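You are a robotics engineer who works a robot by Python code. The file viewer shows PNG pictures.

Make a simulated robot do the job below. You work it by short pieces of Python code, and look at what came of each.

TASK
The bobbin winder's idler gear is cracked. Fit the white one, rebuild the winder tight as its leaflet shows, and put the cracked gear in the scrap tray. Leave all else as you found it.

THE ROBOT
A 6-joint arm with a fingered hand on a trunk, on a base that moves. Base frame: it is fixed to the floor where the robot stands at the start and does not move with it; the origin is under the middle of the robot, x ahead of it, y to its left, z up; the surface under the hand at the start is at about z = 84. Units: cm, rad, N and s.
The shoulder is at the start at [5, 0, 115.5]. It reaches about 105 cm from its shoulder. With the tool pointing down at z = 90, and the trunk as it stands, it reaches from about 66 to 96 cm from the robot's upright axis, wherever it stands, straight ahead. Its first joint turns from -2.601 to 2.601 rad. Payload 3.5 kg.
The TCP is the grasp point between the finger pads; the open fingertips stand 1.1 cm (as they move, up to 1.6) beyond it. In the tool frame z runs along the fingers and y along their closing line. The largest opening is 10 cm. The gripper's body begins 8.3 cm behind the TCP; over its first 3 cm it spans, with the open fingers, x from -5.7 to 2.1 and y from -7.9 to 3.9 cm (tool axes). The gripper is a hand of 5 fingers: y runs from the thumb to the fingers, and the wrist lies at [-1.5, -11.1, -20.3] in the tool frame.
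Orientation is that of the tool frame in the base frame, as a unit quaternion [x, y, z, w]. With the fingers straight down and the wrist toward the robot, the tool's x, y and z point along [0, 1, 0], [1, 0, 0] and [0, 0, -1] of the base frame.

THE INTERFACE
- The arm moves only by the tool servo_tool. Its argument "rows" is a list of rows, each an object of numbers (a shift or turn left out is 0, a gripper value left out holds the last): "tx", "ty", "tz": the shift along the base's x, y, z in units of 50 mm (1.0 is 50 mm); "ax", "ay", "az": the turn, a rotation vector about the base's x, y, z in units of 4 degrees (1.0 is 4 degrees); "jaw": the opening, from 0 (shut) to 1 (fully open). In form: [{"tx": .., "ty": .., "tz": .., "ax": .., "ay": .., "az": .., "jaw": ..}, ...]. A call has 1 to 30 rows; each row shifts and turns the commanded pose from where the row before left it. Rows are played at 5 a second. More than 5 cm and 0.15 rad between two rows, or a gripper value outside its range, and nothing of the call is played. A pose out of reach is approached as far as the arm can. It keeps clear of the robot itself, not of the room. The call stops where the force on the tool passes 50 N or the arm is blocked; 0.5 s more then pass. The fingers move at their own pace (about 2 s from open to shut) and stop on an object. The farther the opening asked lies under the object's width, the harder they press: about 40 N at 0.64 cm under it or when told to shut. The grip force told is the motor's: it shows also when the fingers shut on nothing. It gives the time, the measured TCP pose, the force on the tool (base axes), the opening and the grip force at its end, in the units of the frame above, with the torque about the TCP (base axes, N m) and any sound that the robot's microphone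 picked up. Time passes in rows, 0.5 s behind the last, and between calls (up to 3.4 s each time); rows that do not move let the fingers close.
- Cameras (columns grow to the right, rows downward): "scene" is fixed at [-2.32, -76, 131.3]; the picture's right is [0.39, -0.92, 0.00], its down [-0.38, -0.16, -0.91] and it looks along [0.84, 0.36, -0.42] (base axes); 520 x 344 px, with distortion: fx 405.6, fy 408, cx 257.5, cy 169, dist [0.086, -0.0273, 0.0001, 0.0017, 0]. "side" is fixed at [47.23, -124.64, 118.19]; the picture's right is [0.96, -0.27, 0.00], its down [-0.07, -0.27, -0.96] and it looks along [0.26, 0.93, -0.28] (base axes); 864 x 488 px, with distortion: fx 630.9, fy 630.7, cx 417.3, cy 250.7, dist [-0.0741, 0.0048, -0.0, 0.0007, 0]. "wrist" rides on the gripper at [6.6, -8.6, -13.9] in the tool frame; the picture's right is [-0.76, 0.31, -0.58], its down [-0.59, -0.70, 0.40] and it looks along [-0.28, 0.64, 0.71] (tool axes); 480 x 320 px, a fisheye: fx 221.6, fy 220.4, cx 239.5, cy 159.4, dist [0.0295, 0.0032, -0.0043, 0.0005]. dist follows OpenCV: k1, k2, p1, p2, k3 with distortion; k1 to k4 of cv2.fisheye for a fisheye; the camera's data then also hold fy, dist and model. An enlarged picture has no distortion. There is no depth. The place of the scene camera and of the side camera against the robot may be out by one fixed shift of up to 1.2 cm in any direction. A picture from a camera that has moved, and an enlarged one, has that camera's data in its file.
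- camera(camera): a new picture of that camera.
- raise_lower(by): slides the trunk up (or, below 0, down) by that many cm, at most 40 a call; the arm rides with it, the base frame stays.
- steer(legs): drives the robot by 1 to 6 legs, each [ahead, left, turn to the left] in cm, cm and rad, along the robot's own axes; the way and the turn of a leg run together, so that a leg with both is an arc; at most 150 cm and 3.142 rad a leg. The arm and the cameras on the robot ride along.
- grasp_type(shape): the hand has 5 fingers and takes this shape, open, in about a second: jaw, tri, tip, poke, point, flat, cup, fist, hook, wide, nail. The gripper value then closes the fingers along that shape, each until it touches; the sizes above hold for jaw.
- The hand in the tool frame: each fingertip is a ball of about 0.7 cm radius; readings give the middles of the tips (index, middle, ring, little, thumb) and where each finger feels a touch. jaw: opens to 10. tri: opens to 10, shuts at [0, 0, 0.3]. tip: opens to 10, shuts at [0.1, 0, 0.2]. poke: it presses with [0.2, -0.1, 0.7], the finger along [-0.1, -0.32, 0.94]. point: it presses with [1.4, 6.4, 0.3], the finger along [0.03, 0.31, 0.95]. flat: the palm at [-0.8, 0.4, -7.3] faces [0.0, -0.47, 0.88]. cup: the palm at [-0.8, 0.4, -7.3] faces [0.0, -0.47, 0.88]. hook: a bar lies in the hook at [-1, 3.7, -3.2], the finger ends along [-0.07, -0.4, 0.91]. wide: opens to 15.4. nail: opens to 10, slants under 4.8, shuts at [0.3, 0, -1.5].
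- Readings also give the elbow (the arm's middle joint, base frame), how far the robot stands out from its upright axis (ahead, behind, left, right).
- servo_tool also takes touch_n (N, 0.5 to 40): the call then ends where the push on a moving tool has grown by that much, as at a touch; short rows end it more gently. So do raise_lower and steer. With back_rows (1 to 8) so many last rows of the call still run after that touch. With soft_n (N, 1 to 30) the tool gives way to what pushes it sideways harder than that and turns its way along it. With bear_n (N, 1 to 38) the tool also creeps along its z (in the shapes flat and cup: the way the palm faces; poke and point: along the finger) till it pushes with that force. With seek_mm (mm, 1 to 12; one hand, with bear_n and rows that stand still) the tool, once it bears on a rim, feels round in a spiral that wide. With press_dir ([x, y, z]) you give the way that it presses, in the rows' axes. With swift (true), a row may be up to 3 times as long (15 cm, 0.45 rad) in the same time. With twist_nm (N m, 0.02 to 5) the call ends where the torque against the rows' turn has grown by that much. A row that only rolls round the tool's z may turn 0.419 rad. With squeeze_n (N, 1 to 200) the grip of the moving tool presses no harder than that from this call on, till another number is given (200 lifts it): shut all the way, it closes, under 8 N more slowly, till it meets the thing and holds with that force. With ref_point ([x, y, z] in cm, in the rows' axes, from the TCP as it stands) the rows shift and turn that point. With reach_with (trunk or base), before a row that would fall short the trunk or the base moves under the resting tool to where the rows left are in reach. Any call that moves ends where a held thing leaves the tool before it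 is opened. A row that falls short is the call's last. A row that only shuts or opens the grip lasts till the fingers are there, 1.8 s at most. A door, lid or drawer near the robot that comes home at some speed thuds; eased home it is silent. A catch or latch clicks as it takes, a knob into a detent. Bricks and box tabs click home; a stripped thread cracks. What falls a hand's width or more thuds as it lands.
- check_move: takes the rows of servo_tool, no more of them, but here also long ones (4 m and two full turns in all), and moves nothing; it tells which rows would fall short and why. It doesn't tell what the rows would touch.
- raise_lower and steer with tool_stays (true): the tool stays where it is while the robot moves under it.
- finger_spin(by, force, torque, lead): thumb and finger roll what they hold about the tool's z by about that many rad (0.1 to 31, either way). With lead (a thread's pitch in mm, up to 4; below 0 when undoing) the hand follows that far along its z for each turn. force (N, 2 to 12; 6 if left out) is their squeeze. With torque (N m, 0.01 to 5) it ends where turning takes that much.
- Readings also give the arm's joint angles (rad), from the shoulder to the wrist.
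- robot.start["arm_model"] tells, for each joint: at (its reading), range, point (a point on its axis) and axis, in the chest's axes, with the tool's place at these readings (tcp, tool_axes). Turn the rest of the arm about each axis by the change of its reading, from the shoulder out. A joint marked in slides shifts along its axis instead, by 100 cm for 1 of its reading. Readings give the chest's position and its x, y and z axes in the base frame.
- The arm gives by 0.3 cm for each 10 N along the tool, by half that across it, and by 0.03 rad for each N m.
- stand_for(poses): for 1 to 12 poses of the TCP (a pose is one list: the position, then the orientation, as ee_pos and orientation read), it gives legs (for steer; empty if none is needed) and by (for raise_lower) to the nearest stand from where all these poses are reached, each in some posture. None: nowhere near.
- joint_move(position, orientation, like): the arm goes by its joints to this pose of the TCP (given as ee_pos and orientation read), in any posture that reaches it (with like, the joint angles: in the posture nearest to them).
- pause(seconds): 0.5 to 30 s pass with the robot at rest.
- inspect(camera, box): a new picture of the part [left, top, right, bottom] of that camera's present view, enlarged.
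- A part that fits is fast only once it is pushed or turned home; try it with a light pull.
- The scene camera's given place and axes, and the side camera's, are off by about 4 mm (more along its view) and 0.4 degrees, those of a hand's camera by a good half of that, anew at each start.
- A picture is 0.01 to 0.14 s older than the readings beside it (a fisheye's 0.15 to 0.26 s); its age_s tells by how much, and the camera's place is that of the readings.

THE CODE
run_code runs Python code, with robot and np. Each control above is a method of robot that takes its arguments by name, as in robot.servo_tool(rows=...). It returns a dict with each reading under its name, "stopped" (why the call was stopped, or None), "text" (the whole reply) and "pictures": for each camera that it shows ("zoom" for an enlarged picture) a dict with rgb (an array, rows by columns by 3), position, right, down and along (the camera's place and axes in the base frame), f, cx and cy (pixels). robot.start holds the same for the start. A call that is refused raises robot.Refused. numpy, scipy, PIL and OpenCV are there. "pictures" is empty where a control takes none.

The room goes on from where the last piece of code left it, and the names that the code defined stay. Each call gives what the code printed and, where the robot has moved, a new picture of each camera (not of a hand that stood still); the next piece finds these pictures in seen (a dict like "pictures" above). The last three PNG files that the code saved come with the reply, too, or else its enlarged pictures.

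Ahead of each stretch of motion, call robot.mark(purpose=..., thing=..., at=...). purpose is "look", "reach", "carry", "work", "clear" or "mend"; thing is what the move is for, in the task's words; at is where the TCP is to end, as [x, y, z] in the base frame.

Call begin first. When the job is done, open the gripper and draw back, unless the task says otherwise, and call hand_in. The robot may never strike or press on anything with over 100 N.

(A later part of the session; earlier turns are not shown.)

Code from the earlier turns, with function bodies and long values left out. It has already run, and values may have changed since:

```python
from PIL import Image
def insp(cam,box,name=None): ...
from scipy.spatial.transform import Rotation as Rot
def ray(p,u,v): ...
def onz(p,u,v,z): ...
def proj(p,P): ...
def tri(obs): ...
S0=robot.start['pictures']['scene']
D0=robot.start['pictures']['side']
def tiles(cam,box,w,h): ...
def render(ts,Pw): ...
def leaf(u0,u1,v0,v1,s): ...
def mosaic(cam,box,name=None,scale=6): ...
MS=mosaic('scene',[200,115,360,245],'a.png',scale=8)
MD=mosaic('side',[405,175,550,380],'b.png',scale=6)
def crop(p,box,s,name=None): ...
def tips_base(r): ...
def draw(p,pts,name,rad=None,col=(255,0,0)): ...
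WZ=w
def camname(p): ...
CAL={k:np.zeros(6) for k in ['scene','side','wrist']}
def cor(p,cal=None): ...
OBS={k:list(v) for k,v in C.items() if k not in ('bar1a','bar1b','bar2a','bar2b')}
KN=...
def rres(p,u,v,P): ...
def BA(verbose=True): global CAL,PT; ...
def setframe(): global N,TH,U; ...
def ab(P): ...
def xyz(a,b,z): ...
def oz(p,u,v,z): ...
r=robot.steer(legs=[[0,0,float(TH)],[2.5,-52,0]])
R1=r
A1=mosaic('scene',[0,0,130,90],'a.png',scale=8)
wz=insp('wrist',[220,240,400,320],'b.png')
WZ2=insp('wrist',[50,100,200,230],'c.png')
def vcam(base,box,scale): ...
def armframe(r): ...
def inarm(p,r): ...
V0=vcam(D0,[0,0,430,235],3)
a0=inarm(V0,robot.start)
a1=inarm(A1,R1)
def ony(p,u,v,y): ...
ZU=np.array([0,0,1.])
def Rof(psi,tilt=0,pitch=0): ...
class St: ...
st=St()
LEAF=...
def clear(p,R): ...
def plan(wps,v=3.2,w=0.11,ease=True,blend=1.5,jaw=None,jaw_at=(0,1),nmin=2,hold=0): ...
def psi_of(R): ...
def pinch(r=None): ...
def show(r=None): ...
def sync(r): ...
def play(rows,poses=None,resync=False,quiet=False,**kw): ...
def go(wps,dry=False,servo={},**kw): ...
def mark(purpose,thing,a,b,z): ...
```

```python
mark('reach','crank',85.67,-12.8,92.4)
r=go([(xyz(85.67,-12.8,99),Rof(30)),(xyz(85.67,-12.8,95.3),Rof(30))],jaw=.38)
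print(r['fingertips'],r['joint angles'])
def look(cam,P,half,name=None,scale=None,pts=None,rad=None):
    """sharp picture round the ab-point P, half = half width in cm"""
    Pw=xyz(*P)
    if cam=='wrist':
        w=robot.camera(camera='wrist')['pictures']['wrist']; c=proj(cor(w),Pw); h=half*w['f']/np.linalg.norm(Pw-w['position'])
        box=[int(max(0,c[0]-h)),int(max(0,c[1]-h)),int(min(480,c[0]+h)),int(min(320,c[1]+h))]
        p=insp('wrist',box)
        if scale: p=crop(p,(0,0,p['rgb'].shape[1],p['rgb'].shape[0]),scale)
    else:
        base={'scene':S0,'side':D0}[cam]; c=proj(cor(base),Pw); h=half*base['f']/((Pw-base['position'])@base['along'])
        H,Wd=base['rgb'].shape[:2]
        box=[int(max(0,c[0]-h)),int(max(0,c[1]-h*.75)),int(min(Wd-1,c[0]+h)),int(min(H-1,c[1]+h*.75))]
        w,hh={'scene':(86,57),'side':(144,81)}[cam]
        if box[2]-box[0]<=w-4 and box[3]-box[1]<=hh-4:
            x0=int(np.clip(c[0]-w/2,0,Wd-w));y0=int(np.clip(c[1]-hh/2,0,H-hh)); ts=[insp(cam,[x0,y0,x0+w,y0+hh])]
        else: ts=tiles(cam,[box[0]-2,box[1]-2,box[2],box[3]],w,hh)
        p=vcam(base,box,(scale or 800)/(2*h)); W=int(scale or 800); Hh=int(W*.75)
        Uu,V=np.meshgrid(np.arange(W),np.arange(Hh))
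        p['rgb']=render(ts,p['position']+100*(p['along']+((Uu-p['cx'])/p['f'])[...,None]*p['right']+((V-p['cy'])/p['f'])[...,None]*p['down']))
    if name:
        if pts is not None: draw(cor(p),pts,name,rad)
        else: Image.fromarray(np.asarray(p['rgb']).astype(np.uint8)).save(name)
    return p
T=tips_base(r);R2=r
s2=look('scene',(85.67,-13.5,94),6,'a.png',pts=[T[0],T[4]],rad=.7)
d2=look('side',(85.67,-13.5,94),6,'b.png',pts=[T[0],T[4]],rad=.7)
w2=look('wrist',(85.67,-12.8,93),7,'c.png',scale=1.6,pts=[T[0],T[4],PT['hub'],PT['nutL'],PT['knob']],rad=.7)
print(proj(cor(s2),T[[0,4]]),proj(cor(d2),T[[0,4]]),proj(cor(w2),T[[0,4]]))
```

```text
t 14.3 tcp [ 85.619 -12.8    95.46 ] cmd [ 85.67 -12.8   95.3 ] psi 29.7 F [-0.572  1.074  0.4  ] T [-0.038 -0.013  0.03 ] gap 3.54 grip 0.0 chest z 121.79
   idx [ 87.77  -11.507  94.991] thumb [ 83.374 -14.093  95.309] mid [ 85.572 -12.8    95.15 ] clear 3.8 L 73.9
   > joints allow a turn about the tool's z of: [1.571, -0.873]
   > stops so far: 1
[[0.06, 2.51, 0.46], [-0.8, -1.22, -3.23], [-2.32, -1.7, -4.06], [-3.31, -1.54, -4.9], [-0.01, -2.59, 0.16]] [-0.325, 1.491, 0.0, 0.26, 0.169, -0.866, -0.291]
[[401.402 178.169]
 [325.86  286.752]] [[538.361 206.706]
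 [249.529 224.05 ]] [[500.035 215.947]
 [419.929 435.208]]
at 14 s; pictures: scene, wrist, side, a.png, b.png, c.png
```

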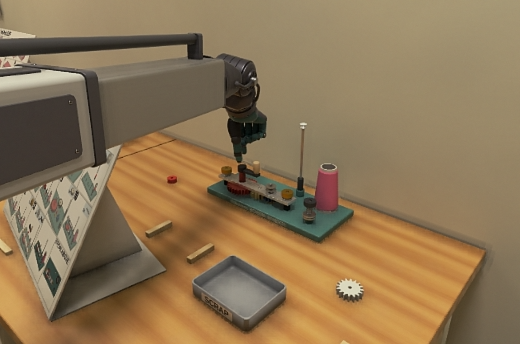

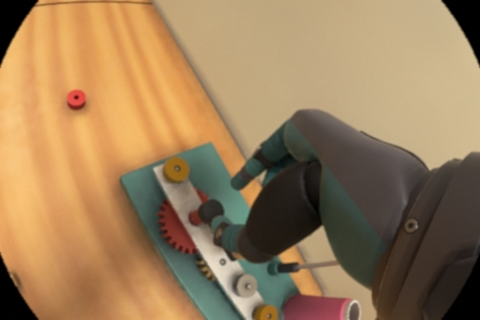

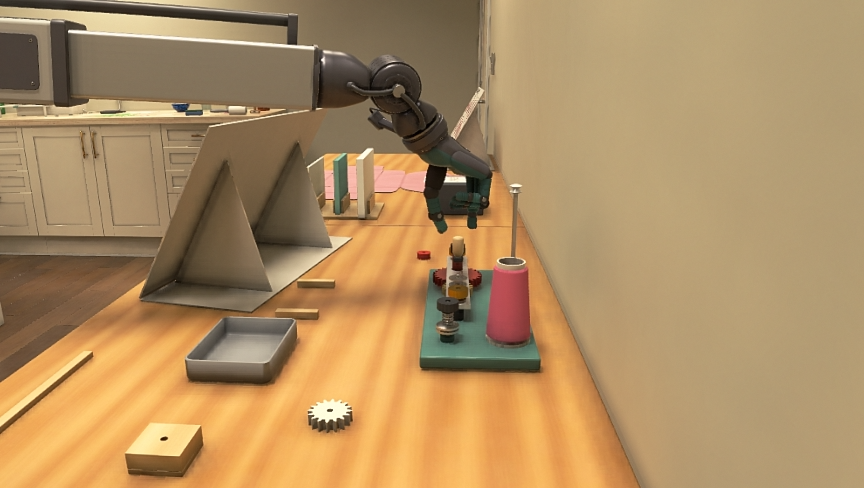

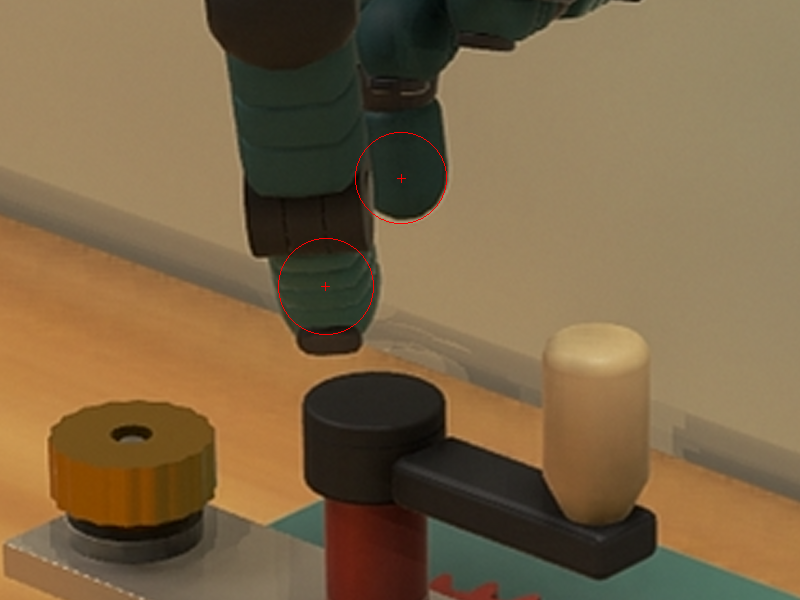

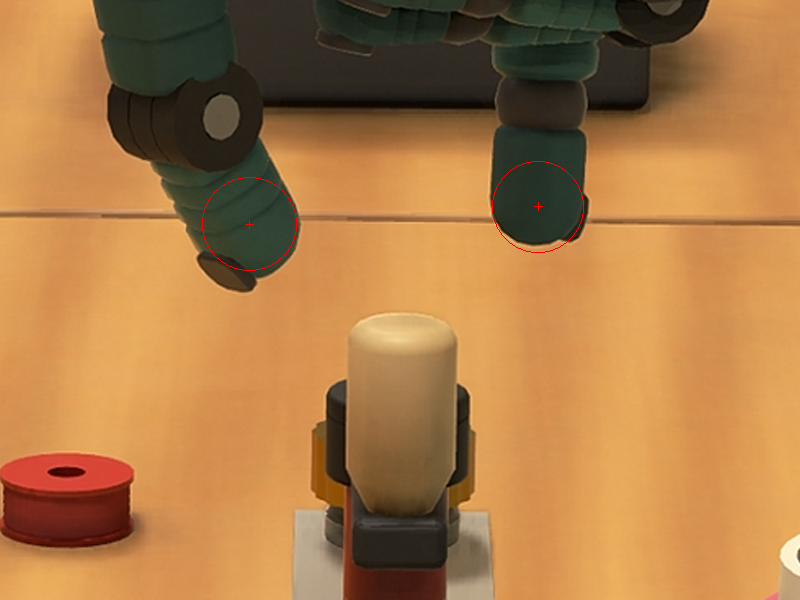

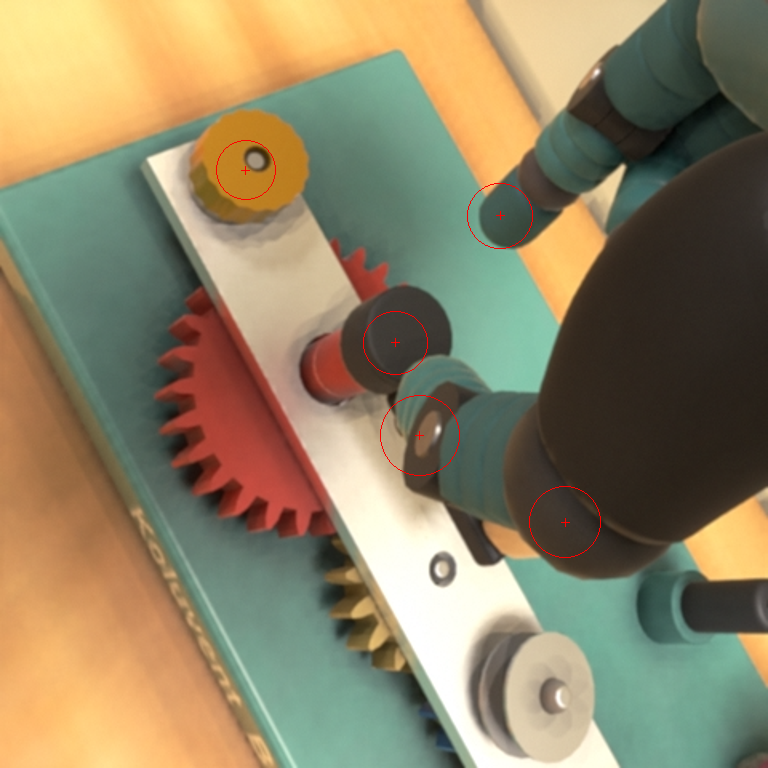

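```python
KN+=[(T[0],s2,403,175,.1),(T[0],d2,538,201,.1),(T[4],s2,329,291,.12),(T[4],d2,249,229,.1),(T[0],w2,510,217,.15)]
for k,uv in dict(nutL=(257,159),hub=(407,331),pin=(442,568),spindle=(563,697),brFL=(144,160)).items(): OBS[k].append((w2,*uv))
OBS['hub']+=[(s2,374,402)]
OBS['nutL']+=[(s2,131,434)]
BA(False); print(CAL)
for k in ['nutL','hub','pin','spindle','nutR','knob','white','lf','bNL']: print(k,ab(PT[k]))
print(oz(d2,398,410,92.24))
```

```text
{'scene': array([ 0.459, -0.068, -0.038,  0.004,  0.006,  0.004]), 'side': array([ 0.118,  0.579, -0.43 ,  0.001, -0.   ,  0.   ]), 'wrist': array([-0.051, -0.038, -0.119,  0.007,  0.003, -0.001])}
nutL [85.744 -7.35  90.177]
hub [ 85.808 -12.585  92.212]
pin [ 85.729 -18.212  88.438]
spindle [ 85.718 -21.493  90.536]
nutR [ 85.709 -26.183  90.178]
knob [ 85.695 -17.167  94.571]
white [ 72.959 -49.056  85.249]
lf [ 56.339 -21.338  84.264]
bNL [ 81.348 -37.492  85.73 ]
[ 85.703 -13.317  92.24 ]
at 14 s; pictures: none, as the robot has not moved
```

```python
r=go([(xyz(85.8,-12.63,91.95),Rof(30))],v=1.2)
def shut(sq,n=3):
    return play([dict(jaw=0.0)]+[dict(tx=0.0)]*(n-1),squeeze_n=sq)
r=shut(12,2)
T=tips_base(r)
s3=look('scene',(85.67,-13.5,92),5,'a.png',scale=600)
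d3=look('side',(85.67,-13.5,92),5,'b.png',scale=600)
```

```text
t 15.5 tcp [ 85.923 -12.729  92.03 ] cmd [ 85.8  -12.63  91.95] psi 29.7 F [-0.254  0.442  0.5  ] T [ 0.047 -0.016 -0.01 ] gap 3.88 grip 0.0 chest z 121.79
   idx [ 88.156 -11.481  91.612] thumb [ 83.57  -14.096  91.749] mid [ 85.863 -12.789  91.68 ] clear 2.3 L 74.5
   > joints allow a turn about the tool's z of: [1.396, -0.873]
   > stops so far: 1
t 17.6 tcp [ 85.916 -12.742  92.02 ] cmd [ 85.8  -12.63  91.95] psi 29.7 F [-0.601  0.22  -0.3  ] T [-0.006 -0.013  0.01 ] gap 1.34 grip 12.2 chest z 121.79
   idx [ 87.018 -11.851  91.714] thumb [ 84.571 -13.615  91.646] mid [ 85.795 -12.733  91.68 ] clear 2.4 L 74.5
   > mean force: [0.02, 0.07, 0.1]
   > touch: [[0.17, 1.04, 0.03], -, -, -, [-0.11, -1.07, 0.18]]
   > joints allow a turn about the tool's z of: [1.396, -0.873]
   > stops so far: 1
at 18 s; pictures: scene, wrist, side, a.png, b.png
```

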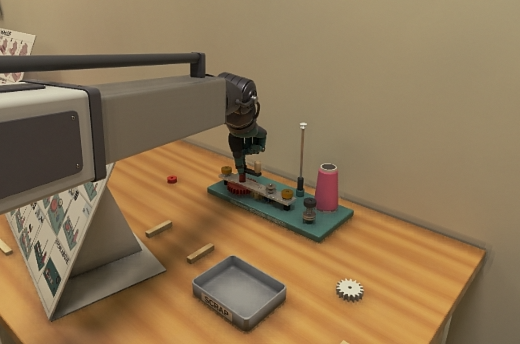

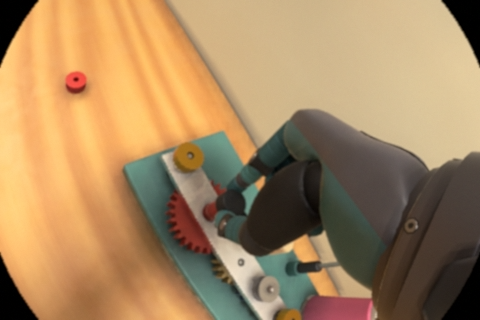

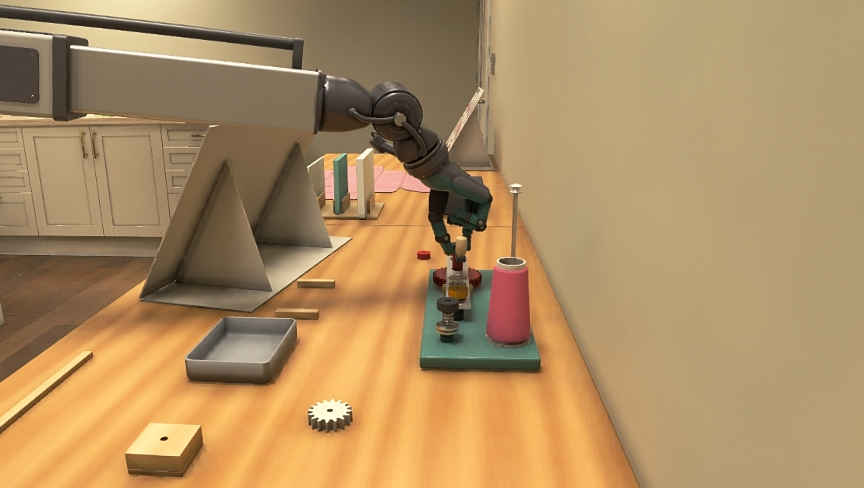

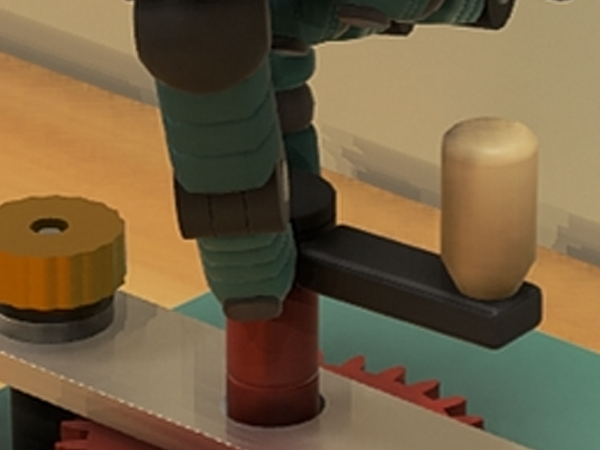

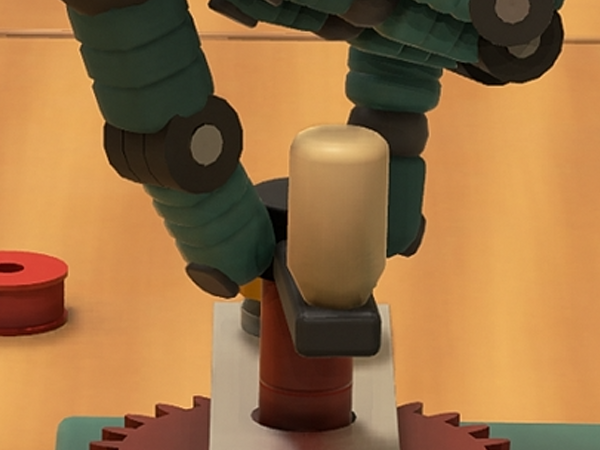

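```python
GR={}
GR['crank']=dict(r=st.r,p=st.p.copy(),R=st.R)
mark('carry','crank',76,-21,85.2)
r=go([(st.p+[0,0,2.6],st.R)],v=.5,servo=dict(touch_n=10))
s3=look('scene',(85.67,-13.5,92.5),5,'a.png',scale=700)
d3=look('side',(85.67,-13.5,92.5),5,'b.png',scale=600)
```

```text
t 19.7 tcp [ 86.023 -12.59   94.57 ] cmd [ 85.8  -12.63  94.55] psi 29.7 F [-0.664 -0.223 -0.6  ] T [-0.009 -0.003 -0.01 ] gap 2.12 grip 12.0 chest z 121.79
   idx [ 87.148 -11.858  94.285] thumb [ 84.879 -13.29   94.375] mid [ 86.013 -12.574  94.33 ] clear 3.3 L 74.4
   > touch: [[0.06, 0.9, 0.17], -, -, -, [-0.07, -1.17, 0.17]]
   > joints allow a turn about the tool's z of: [1.396, -0.873]
   > heard: pop
   > stops so far: 1
at 20 s; pictures: scene, wrist, side, a.png, b.png
```

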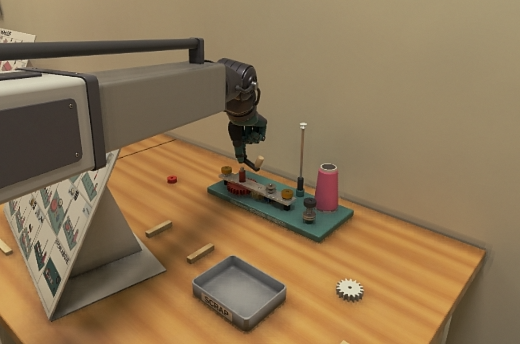

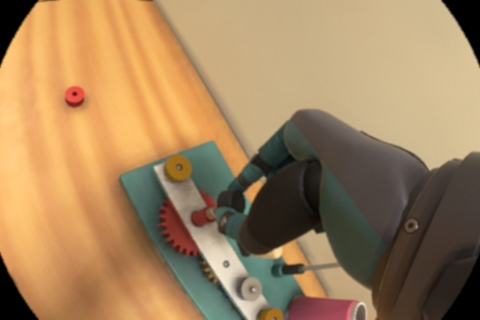

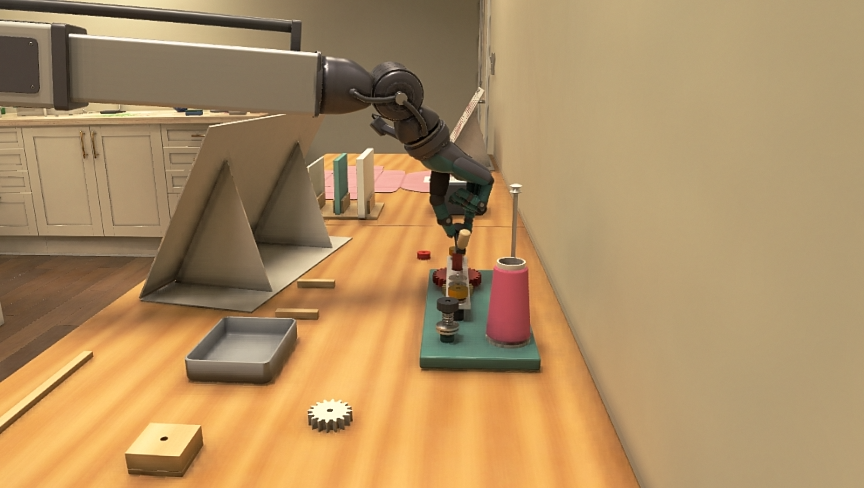

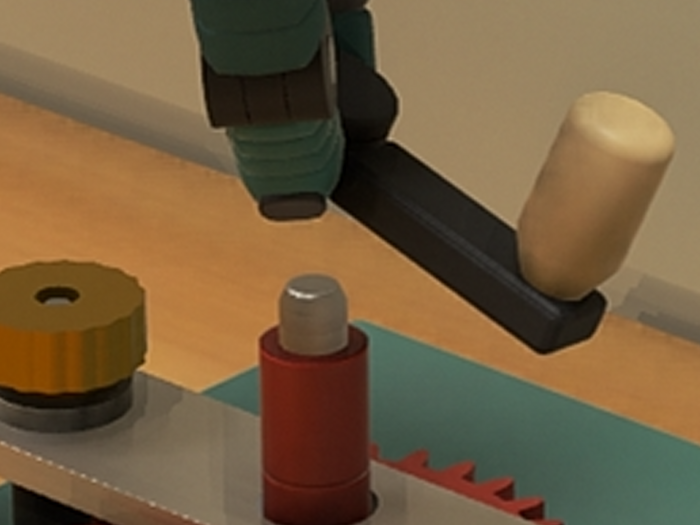

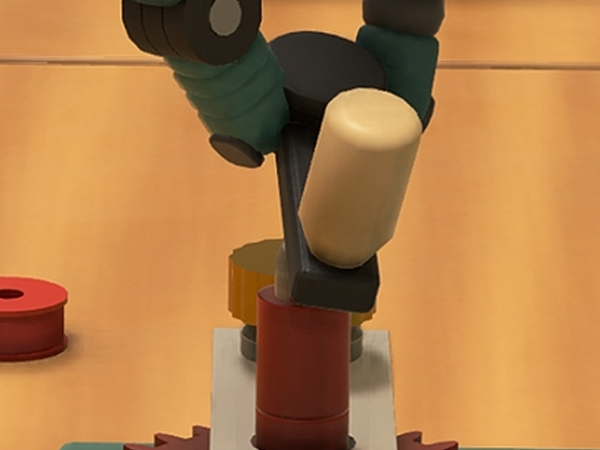

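```python
OBS['stub']=[(s3,313,289)]
print('stub',oz(s3,313,286,91.95),oz(s3,314,341,91.05))
del OBS['stub']
mark('carry','crank',83,-46,85.3)
r=go([(xyz(84.5,-13.5,97.5),Rof(30)),(xyz(81,-22,97.5),Rof(35)),(xyz(81,-36,97),Rof(55)),(xyz(83,-46,92),Rof(70)),(xyz(83,-46,88.3),Rof(70))],v=3.0,blend=3)
s3=look('scene',(84.5,-47.5,87),6,'a.png',scale=600)
d3=look('side',(84.5,-47.5,87),6,'b.png',scale=600)
```

```text
stub [ 85.65  -12.729  91.95 ] [ 85.694 -12.686  91.05 ]
t 24.0 tcp [ 82.919 -46.2    88.35 ] cmd [ 83.  -46.   88.3] psi 69.6 F [ 0.379  0.127 -0.9  ] T [ 0.006 -0.019 -0.01 ] gap 2.12 grip 11.7 chest z 121.75
   idx [ 83.312 -44.917  88.067] thumb [ 82.489 -47.47   88.153] mid [ 82.9   -46.194  88.11 ] clear 25.8 L 76.9
   > touch: [[0.13, 0.96, 0.17], -, -, -, [-0.04, -1.06, 0.21]]
   > joints allow a turn about the tool's z of: [3.142, -0.349]
   > stops so far: 1
at 24 s; pictures: scene, wrist, side, a.png, b.png
```

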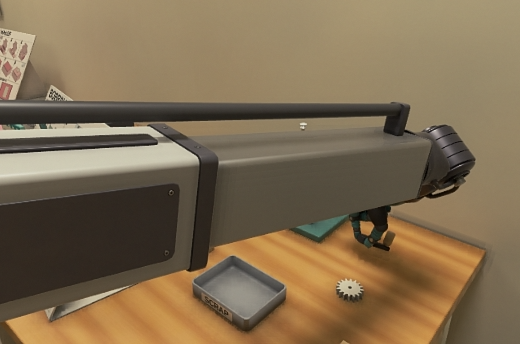

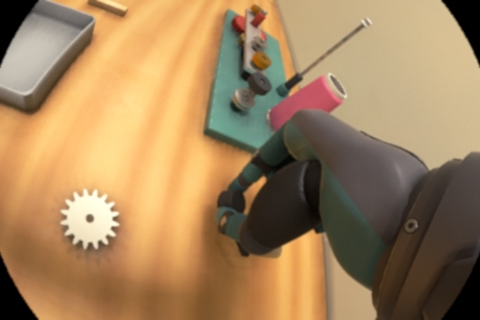

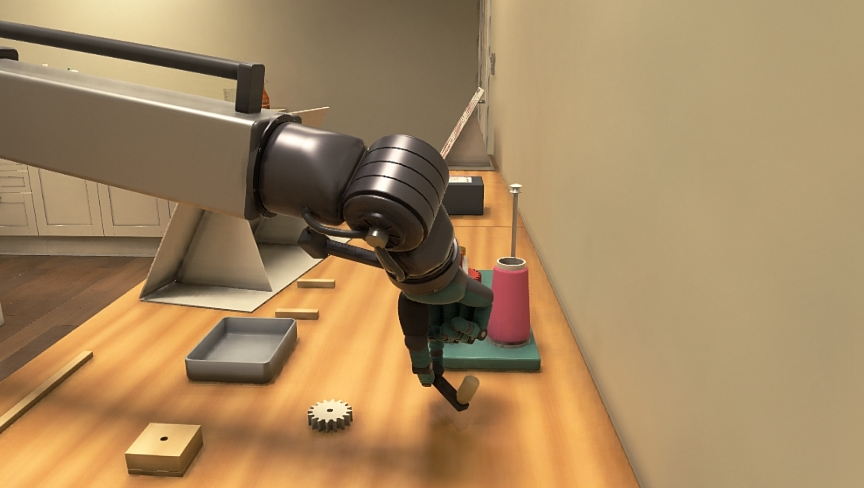

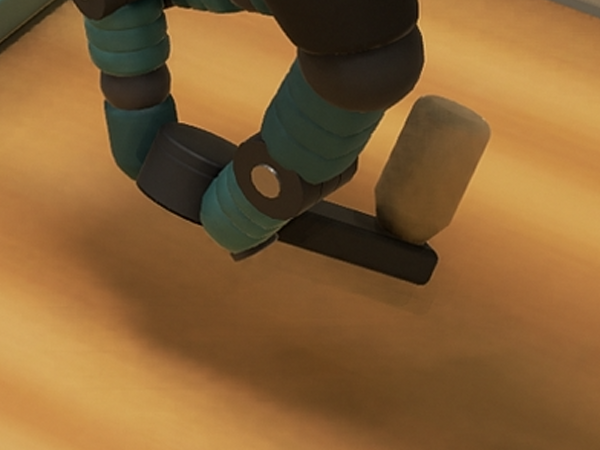

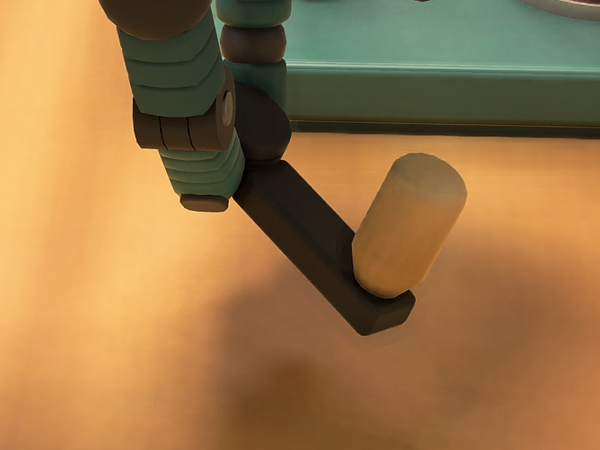

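```python
wg=look('wrist',(72.96,-49.06,85.25),3.5,'c.png',scale=1.3)
r=go([(xyz(83,-46,84.95),Rof(70))],v=.45,ease=False,servo=dict(touch_n=2.5))
s3=look('scene',(84.5,-47.5,85.5),6,'a.png',scale=600)
d3=look('side',(84.5,-47.5,85.5),6,'b.png',scale=600)
```

```text
t 26.4 tcp [ 83.21  -46.124  85.32 ] cmd [ 83.21  -46.124  85.32 ] psi 69.6 F [-0.251 -0.823  0.1  ] T [ 0.009  0.003 -0.03 ] gap 2.11 grip 11.7 chest z 121.75
   idx [ 83.602 -44.84   85.037] thumb [ 82.911 -47.443  85.113] mid [ 83.257 -46.141  85.075] clear 25.8 L 77.8
   > touch: [[0.13, 0.97, 0.24], -, -, -, [-0.04, -1.14, 0.18]]
   > joints allow a turn about the tool's z of: [3.142, -0.349]
   > stops so far: 1
   > stopped in row 8: the force on the tool changed by as much as was asked; the commanded pose now lies on the row's line, as far along as the tool got
at 26 s; pictures: scene, wrist, side, c.png, a.png, b.png
```

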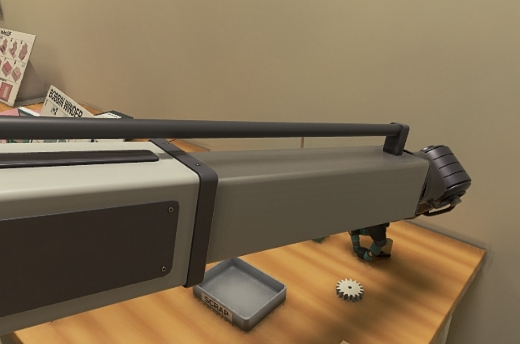

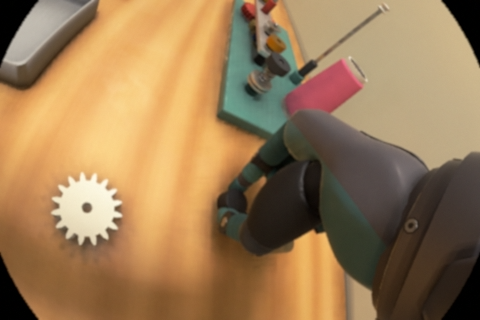

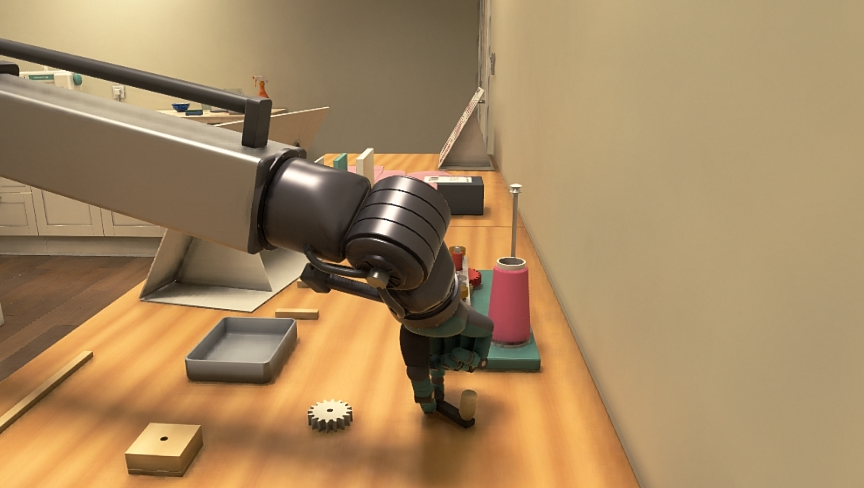

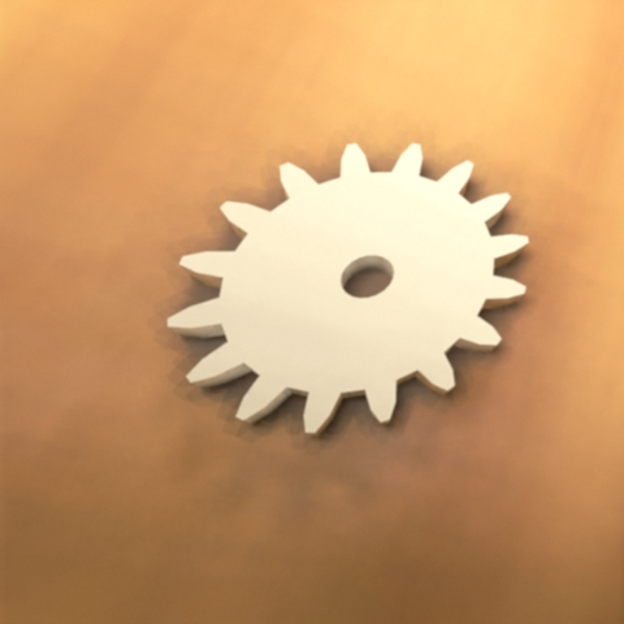

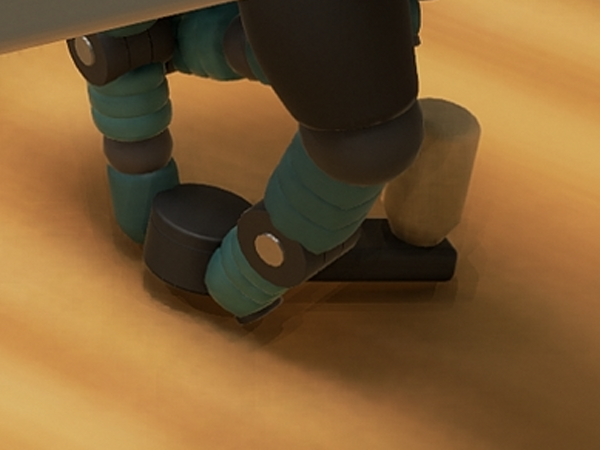

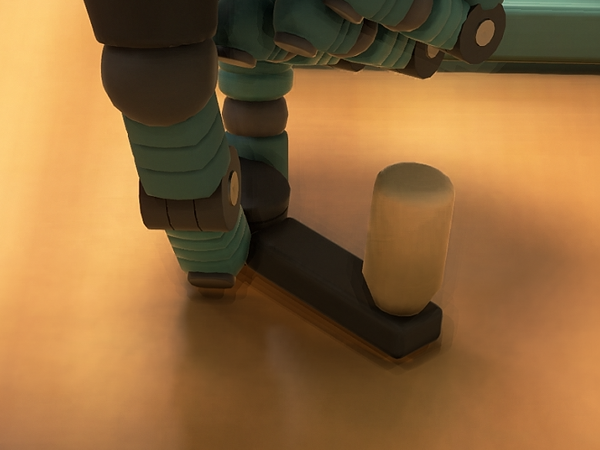

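```python
def play(rows,poses=None,resync=False,quiet=False,**kw):
    p0,R0=st.p.copy(),st.R
    r=robot.servo_tool(rows=rows,**kw); st.r=r
    path=[(p0,R0)]
    for row in rows:
        st.p=st.p+5*np.array([row.get('tx',0),row.get('ty',0),row.get('tz',0)])
        st.R=Rot.from_rotvec(np.radians(4*np.array([row.get('ax',0),row.get('ay',0),row.get('az',0)])))*st.R
        if 'jaw' in row: st.jaw=row['jaw']
        path.append((st.p.copy(),st.R))
    if resync or (r['stopped'] and "row's line" not in r['text']): sync(r)
    elif r['stopped']:
        m=np.array(r['ee_pos']);Rm=Rot.from_quat(r['orientation']);best=None
        for (a,Ra),(b,Rb) in zip(path[:-1],path[1:]):
            for t in np.linspace(0,1,21):
                q=a+(b-a)*t;Rq=Rot.from_rotvec((Rb*Ra.inv()).as_rotvec()*t)*Ra
                e=np.linalg.norm(q-m)**2+(10*(Rq*Rm.inv()).magnitude())**2
                if best is None or e<best[0]: best=(e,q,Rq)
        st.p,st.R=best[1],best[2]
    if not quiet: show(r)
    return r
st.p=xyz(83,-46,85.3);st.R=Rof(70)
def onv(p,u,v,a,b):
    o,d=ray(cor(p),u,v); P=xyz(a,b,0); t=((P-o)[:2]@d[:2])/(d[:2]@d[:2]); q=ab(o+t*d); return q
print('bobbin flanges',onv(MS,566,563,85.7,-21.5),onv(MS,565,593,85.7,-21.5),onv(MD,318,616,85.7,-21.5))
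mark('clear','crank',83,-46,90)
r=play([dict(jaw=.40),dict(tx=0.)],quiet=True)
mark('reach','bobbin',85.7,-21.5,89.95)
r=go([(xyz(83,-46,90.5),Rof(70)),(xyz(80.5,-38,96.5),Rof(45)),(xyz(82,-24,96.5),Rof(0)),(xyz(85.7,-21.5,95),Rof(-3)),(xyz(85.7,-21.5,92.3),Rof(-3))],v=3.0,blend=2.5)
T=tips_base(r);R3=r
s4=look('scene',(85.7,-21.5,90.8),5,'a.png',scale=700,pts=[T[0],T[4]],rad=.7)
d4=look('side',(85.7,-21.5,90.8),5,'b.png',scale=700,pts=[T[0],T[4]],rad=.7)
print(proj(cor(s4),T[[0,4]]),proj(cor(d4),T[[0,4]]))
```

```text
bobbin flanges [ 85.722 -21.527  89.998] [ 85.712 -21.514  89.046] [ 85.727 -21.5    90.04 ]
t 32.7 tcp [ 85.704 -21.464  92.29 ] cmd [ 85.7 -21.5  92.3] psi -2.8 F [ 0.476 -0.473  0.5  ] T [-0.029  0.022 -0.01 ] gap 4.16 grip 0.1 chest z 121.73
   idx [ 88.393 -21.546  91.888] thumb [ 82.896 -21.36   91.962] mid [ 85.644 -21.453  91.925] clear 3.7 L 71.4
   > joints allow a turn about the tool's z of: [1.222, -1.571]
   > stops so far: 1
[[479.145 132.793]
 [222.742 251.287]] [[541.642 201.292]
 [156.82  186.236]]
at 33 s; pictures: scene, wrist, side, a.png, b.png
```

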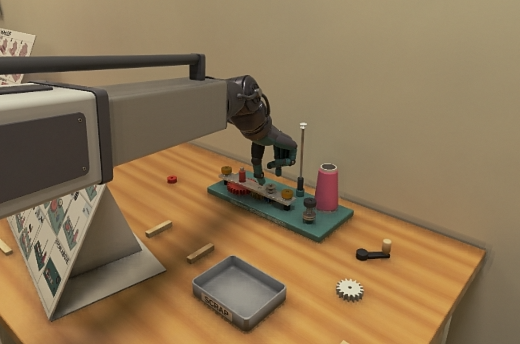

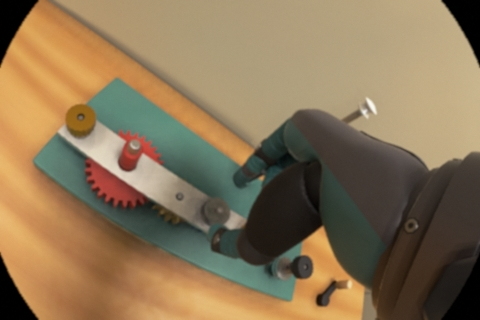

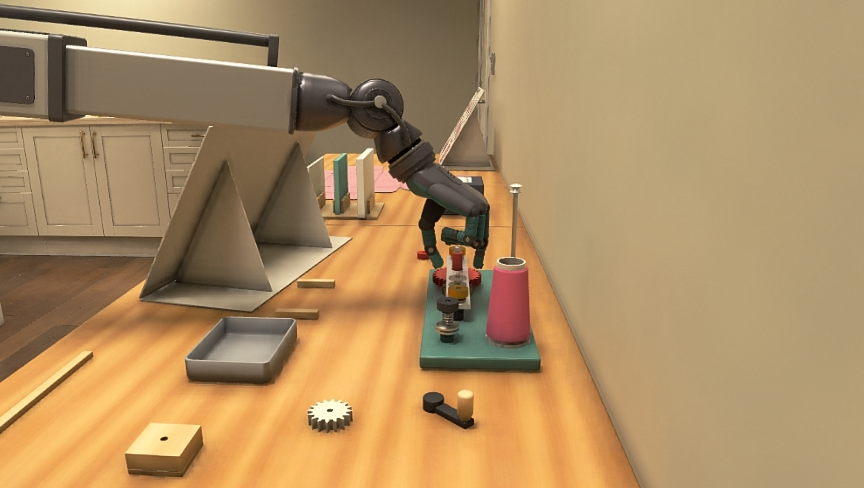

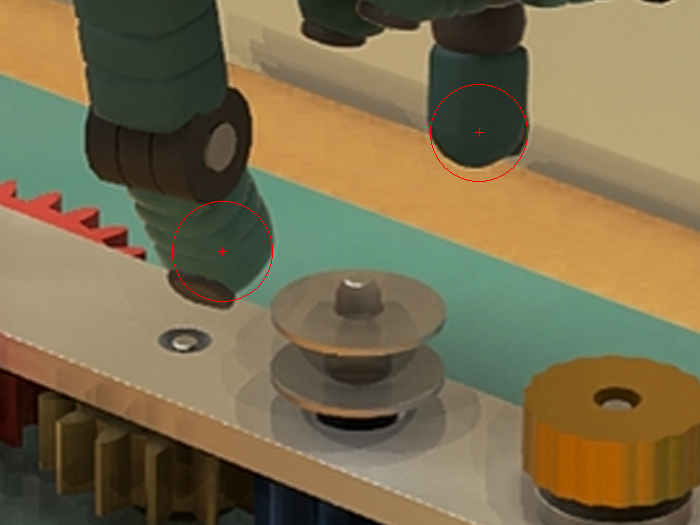

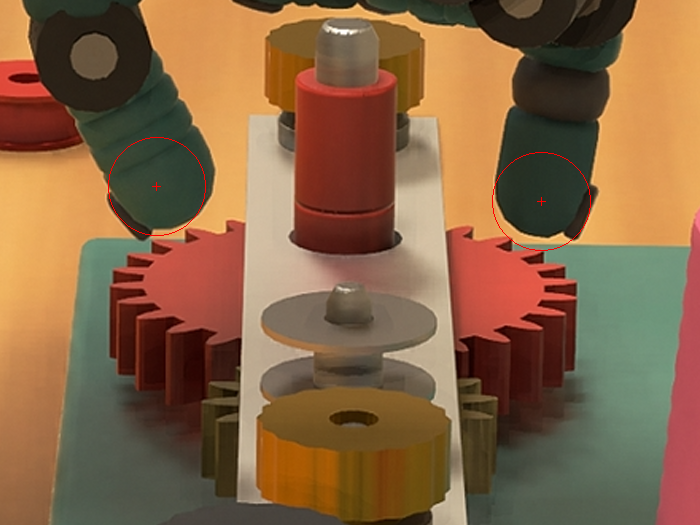

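```python
KN+=[(T[0],s4,478,120,.12),(T[0],d4,546,188,.12),(T[4],s4,222,243,.12),(T[4],d4,163,176,.12)]
r=go([(xyz(85.7,-21.55,89.68),Rof(-3))],v=1.2,servo=dict(touch_n=None) if False else {})
r=shut(10,2)
GR['bobbin']=dict(r=st.r,p=st.p.copy(),R=st.R)
s5=look('scene',(85.7,-21.5,90),4,'a.png',scale=600)
d5=look('side',(85.7,-21.5,90),4,'b.png',scale=600)
```

```text
t 33.8 tcp [ 85.856 -21.54   89.79 ] cmd [ 85.7  -21.55  89.68] psi -2.8 F [0.504 0.697 1.   ] T [-0.025  0.013 -0.02 ] gap 4.16 grip 0.0 chest z 121.73
   idx [ 88.545 -21.622  89.388] thumb [ 83.048 -21.435  89.462] mid [ 85.796 -21.528  89.425] clear 3.7 L 71.9
   > joints allow a turn about the tool's z of: [1.222, -1.571]
   > stops so far: 1
t 35.7 tcp [ 85.869 -21.514  89.79 ] cmd [ 85.7  -21.55  89.68] psi -2.8 F [ 0.633 -0.315  0.7  ] T [0.028 0.01  0.01 ] gap 2.06 grip 4.3 chest z 121.73
   idx [ 87.55  -21.517  89.439] thumb [ 84.068 -21.469  89.431] mid [ 85.809 -21.493  89.435] clear 3.7 L 72.0
   > mean force: [-0.15, -0.02, -0.04]
   > touch: [[0.09, 1.27, 0.26], -, -, -, [-0.07, -1.25, 0.35]]
   > joints allow a turn about the tool's z of: [1.222, -1.571]
   > stops so far: 1
at 36 s; pictures: scene, wrist, side, a.png, b.png
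```

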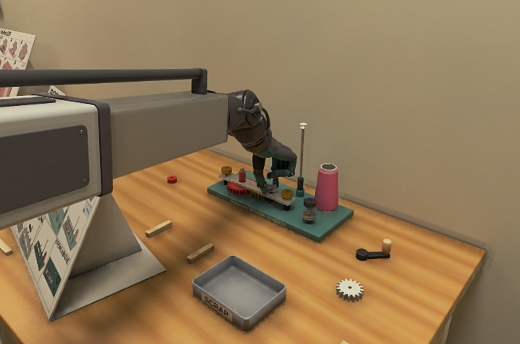

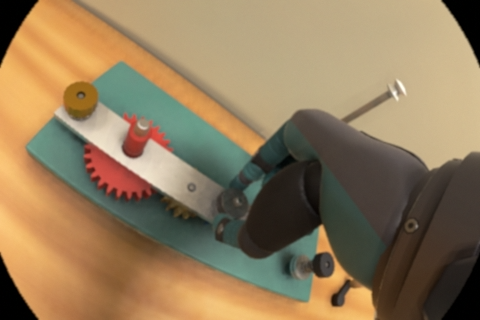

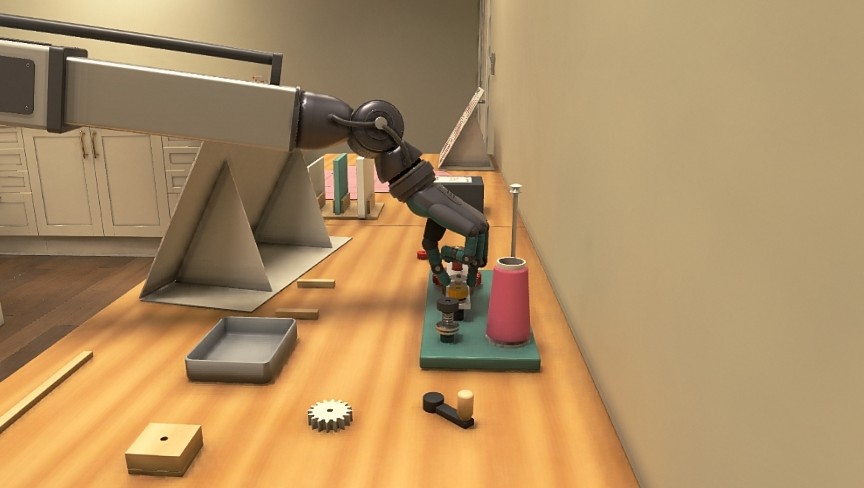

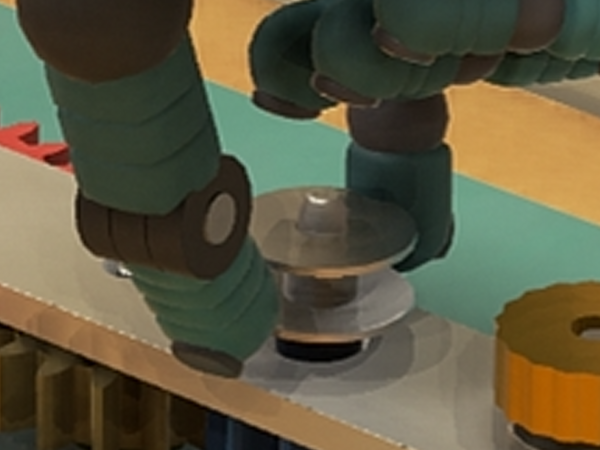

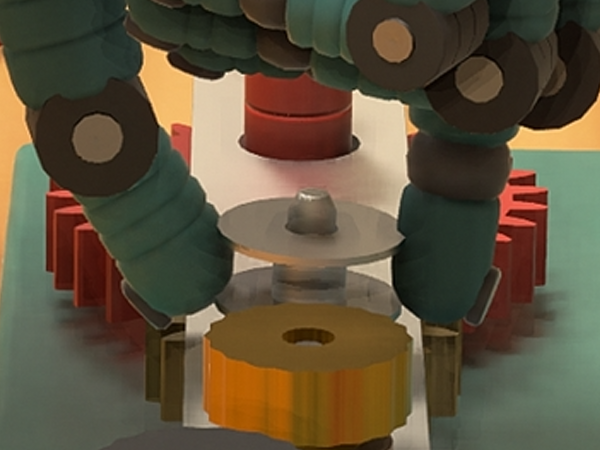

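```python
mark('carry','bobbin',77,-36,85.3)
rows,_=plan([(st.p+[0,0,2.8],st.R)],v=.5)
r=play([dict(jaw=0.)]+[dict(tx=0.)]*2+rows,touch_n=10)
s5=look('scene',(85.7,-21.5,91),4,'a.png',scale=600)
d5=look('side',(85.7,-21.5,91),4,'b.png',scale=600)
```

```text
t 38.4 tcp [ 85.733 -21.644  92.7  ] cmd [ 85.7  -21.55  92.48] psi -2.8 F [ 0.029  0.854 -0.1  ] T [ 0.003  0.022 -0.01 ] gap 1.88 grip 5.0 chest z 121.73
   idx [ 87.458 -21.78   92.289] thumb [ 83.933 -21.599  92.341] mid [ 85.695 -21.689  92.315] clear 3.9 L 71.4
   > touch: [[0.03, 1.14, 0.33], -, -, -, [-0.05, -1.23, 0.25]]
   > joints allow a turn about the tool's z of: [1.222, -1.571]
   > heard: pop
   > stops so far: 1
at 38 s; pictures: scene, wrist, side, a.png, b.png
```

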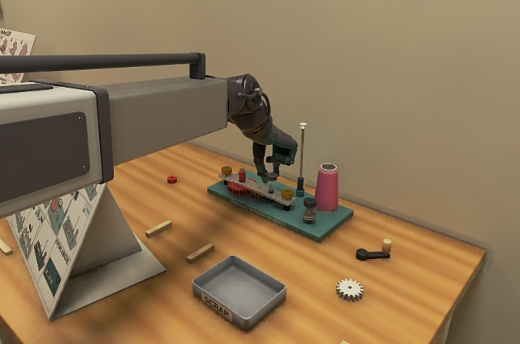

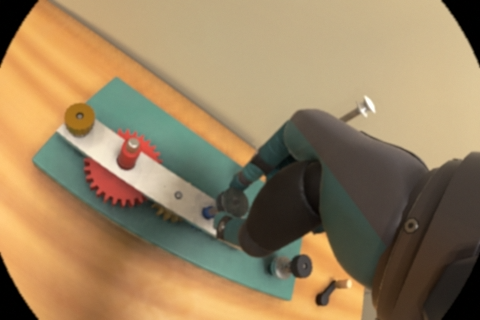

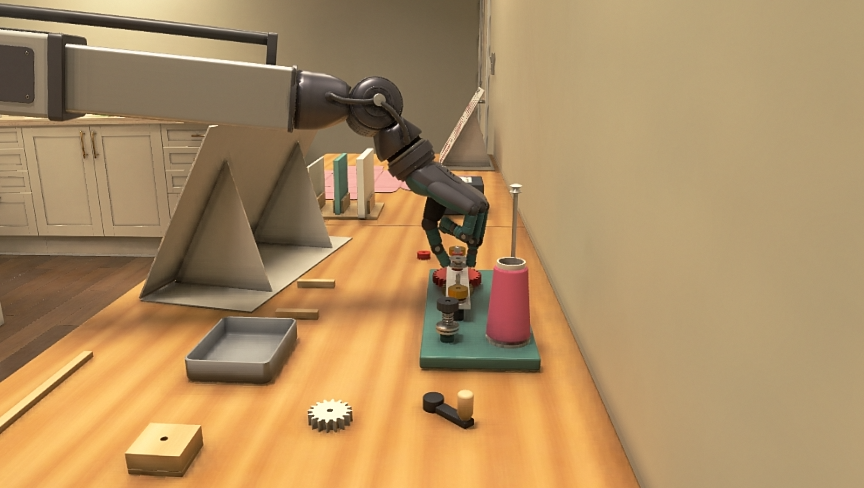

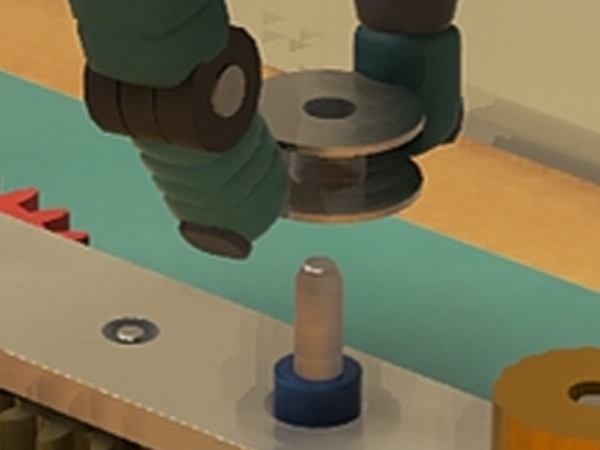

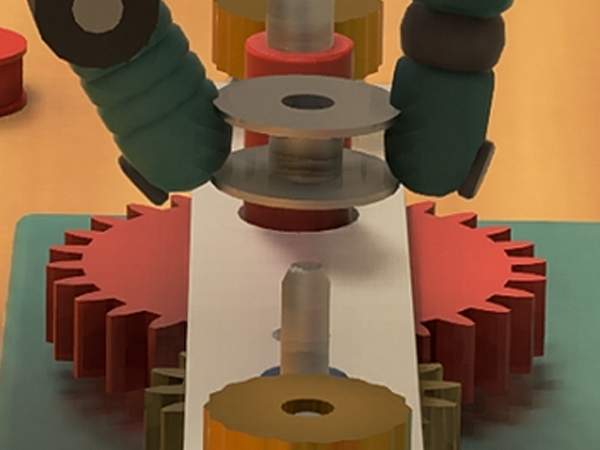

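```python
print('bobbin hole',ab(tri([(cor(s5),328,106),(cor(d5),308,101)])[0]),'spindle top',ab(tri([(cor(s5),318,263),(cor(d5),306,267)])[0]))
mark('carry','bobbin',76.5,-25,85.0)
r=go([(xyz(84.5,-21.8,93.6),Rof(-3)),(xyz(76.5,-25,92),Rof(0)),(xyz(76.5,-25,86),Rof(0))],v=2.6,blend=2.5)
r=go([(xyz(76.5,-25,84.75),Rof(0))],v=.18,ease=False,servo=dict(touch_n=3))
s5=look('scene',(76.5,-25,85),4,'a.png',scale=600)
d5=look('side',(76.5,-25,85),4,'b.png',scale=600)
```

```text
bobbin hole [ 85.709 -21.668  92.913] spindle top [ 85.726 -21.521  90.541]
t 40.6 tcp [ 76.507 -25.019  86.22 ] cmd [ 76.5 -25.   86. ] psi -0.4 F [ 0.568  0.507 -0.1  ] T [-0.022  0.003 -0.03 ] gap 1.86 grip 4.7 chest z 121.73
   idx [ 78.238 -25.081  85.813] thumb [ 74.708 -25.048  85.857] mid [ 76.473 -25.065  85.835] clear 4.9 L 62.8
   > touch: [[0.11, 1.16, 0.3], -, -, -, [-0.09, -1.24, 0.23]]
   > joints allow a turn about the tool's z of: [2.094, -2.269]
   > stops so far: 1
t 42.6 tcp [ 76.457 -24.963  85.34 ] cmd [ 76.5   -25.     85.339] psi -0.4 F [ 0.284  0.096 -0.4  ] T [ 0.022 -0.003  0.01 ] gap 1.89 grip 6.3 chest z 121.73
   idx [ 78.067 -24.974  85.103] thumb [ 74.657 -24.991  84.977] mid [ 76.362 -24.982  85.04 ] clear 4.8 L 63.0
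   > touch: [[0.1, 1.16, 0.33], -, -, -, [-0.11, -1.19, 0.35]]
   > joints allow a turn about the tool's z of: [2.094, -2.269]
   > stops so far: 1
   > stopped in row 7: the force on the tool changed by as much as was asked; the commanded pose now lies on the row's line, as far along as the tool got
at 43 s; pictures: scene, wrist, side, a.png, b.png
```

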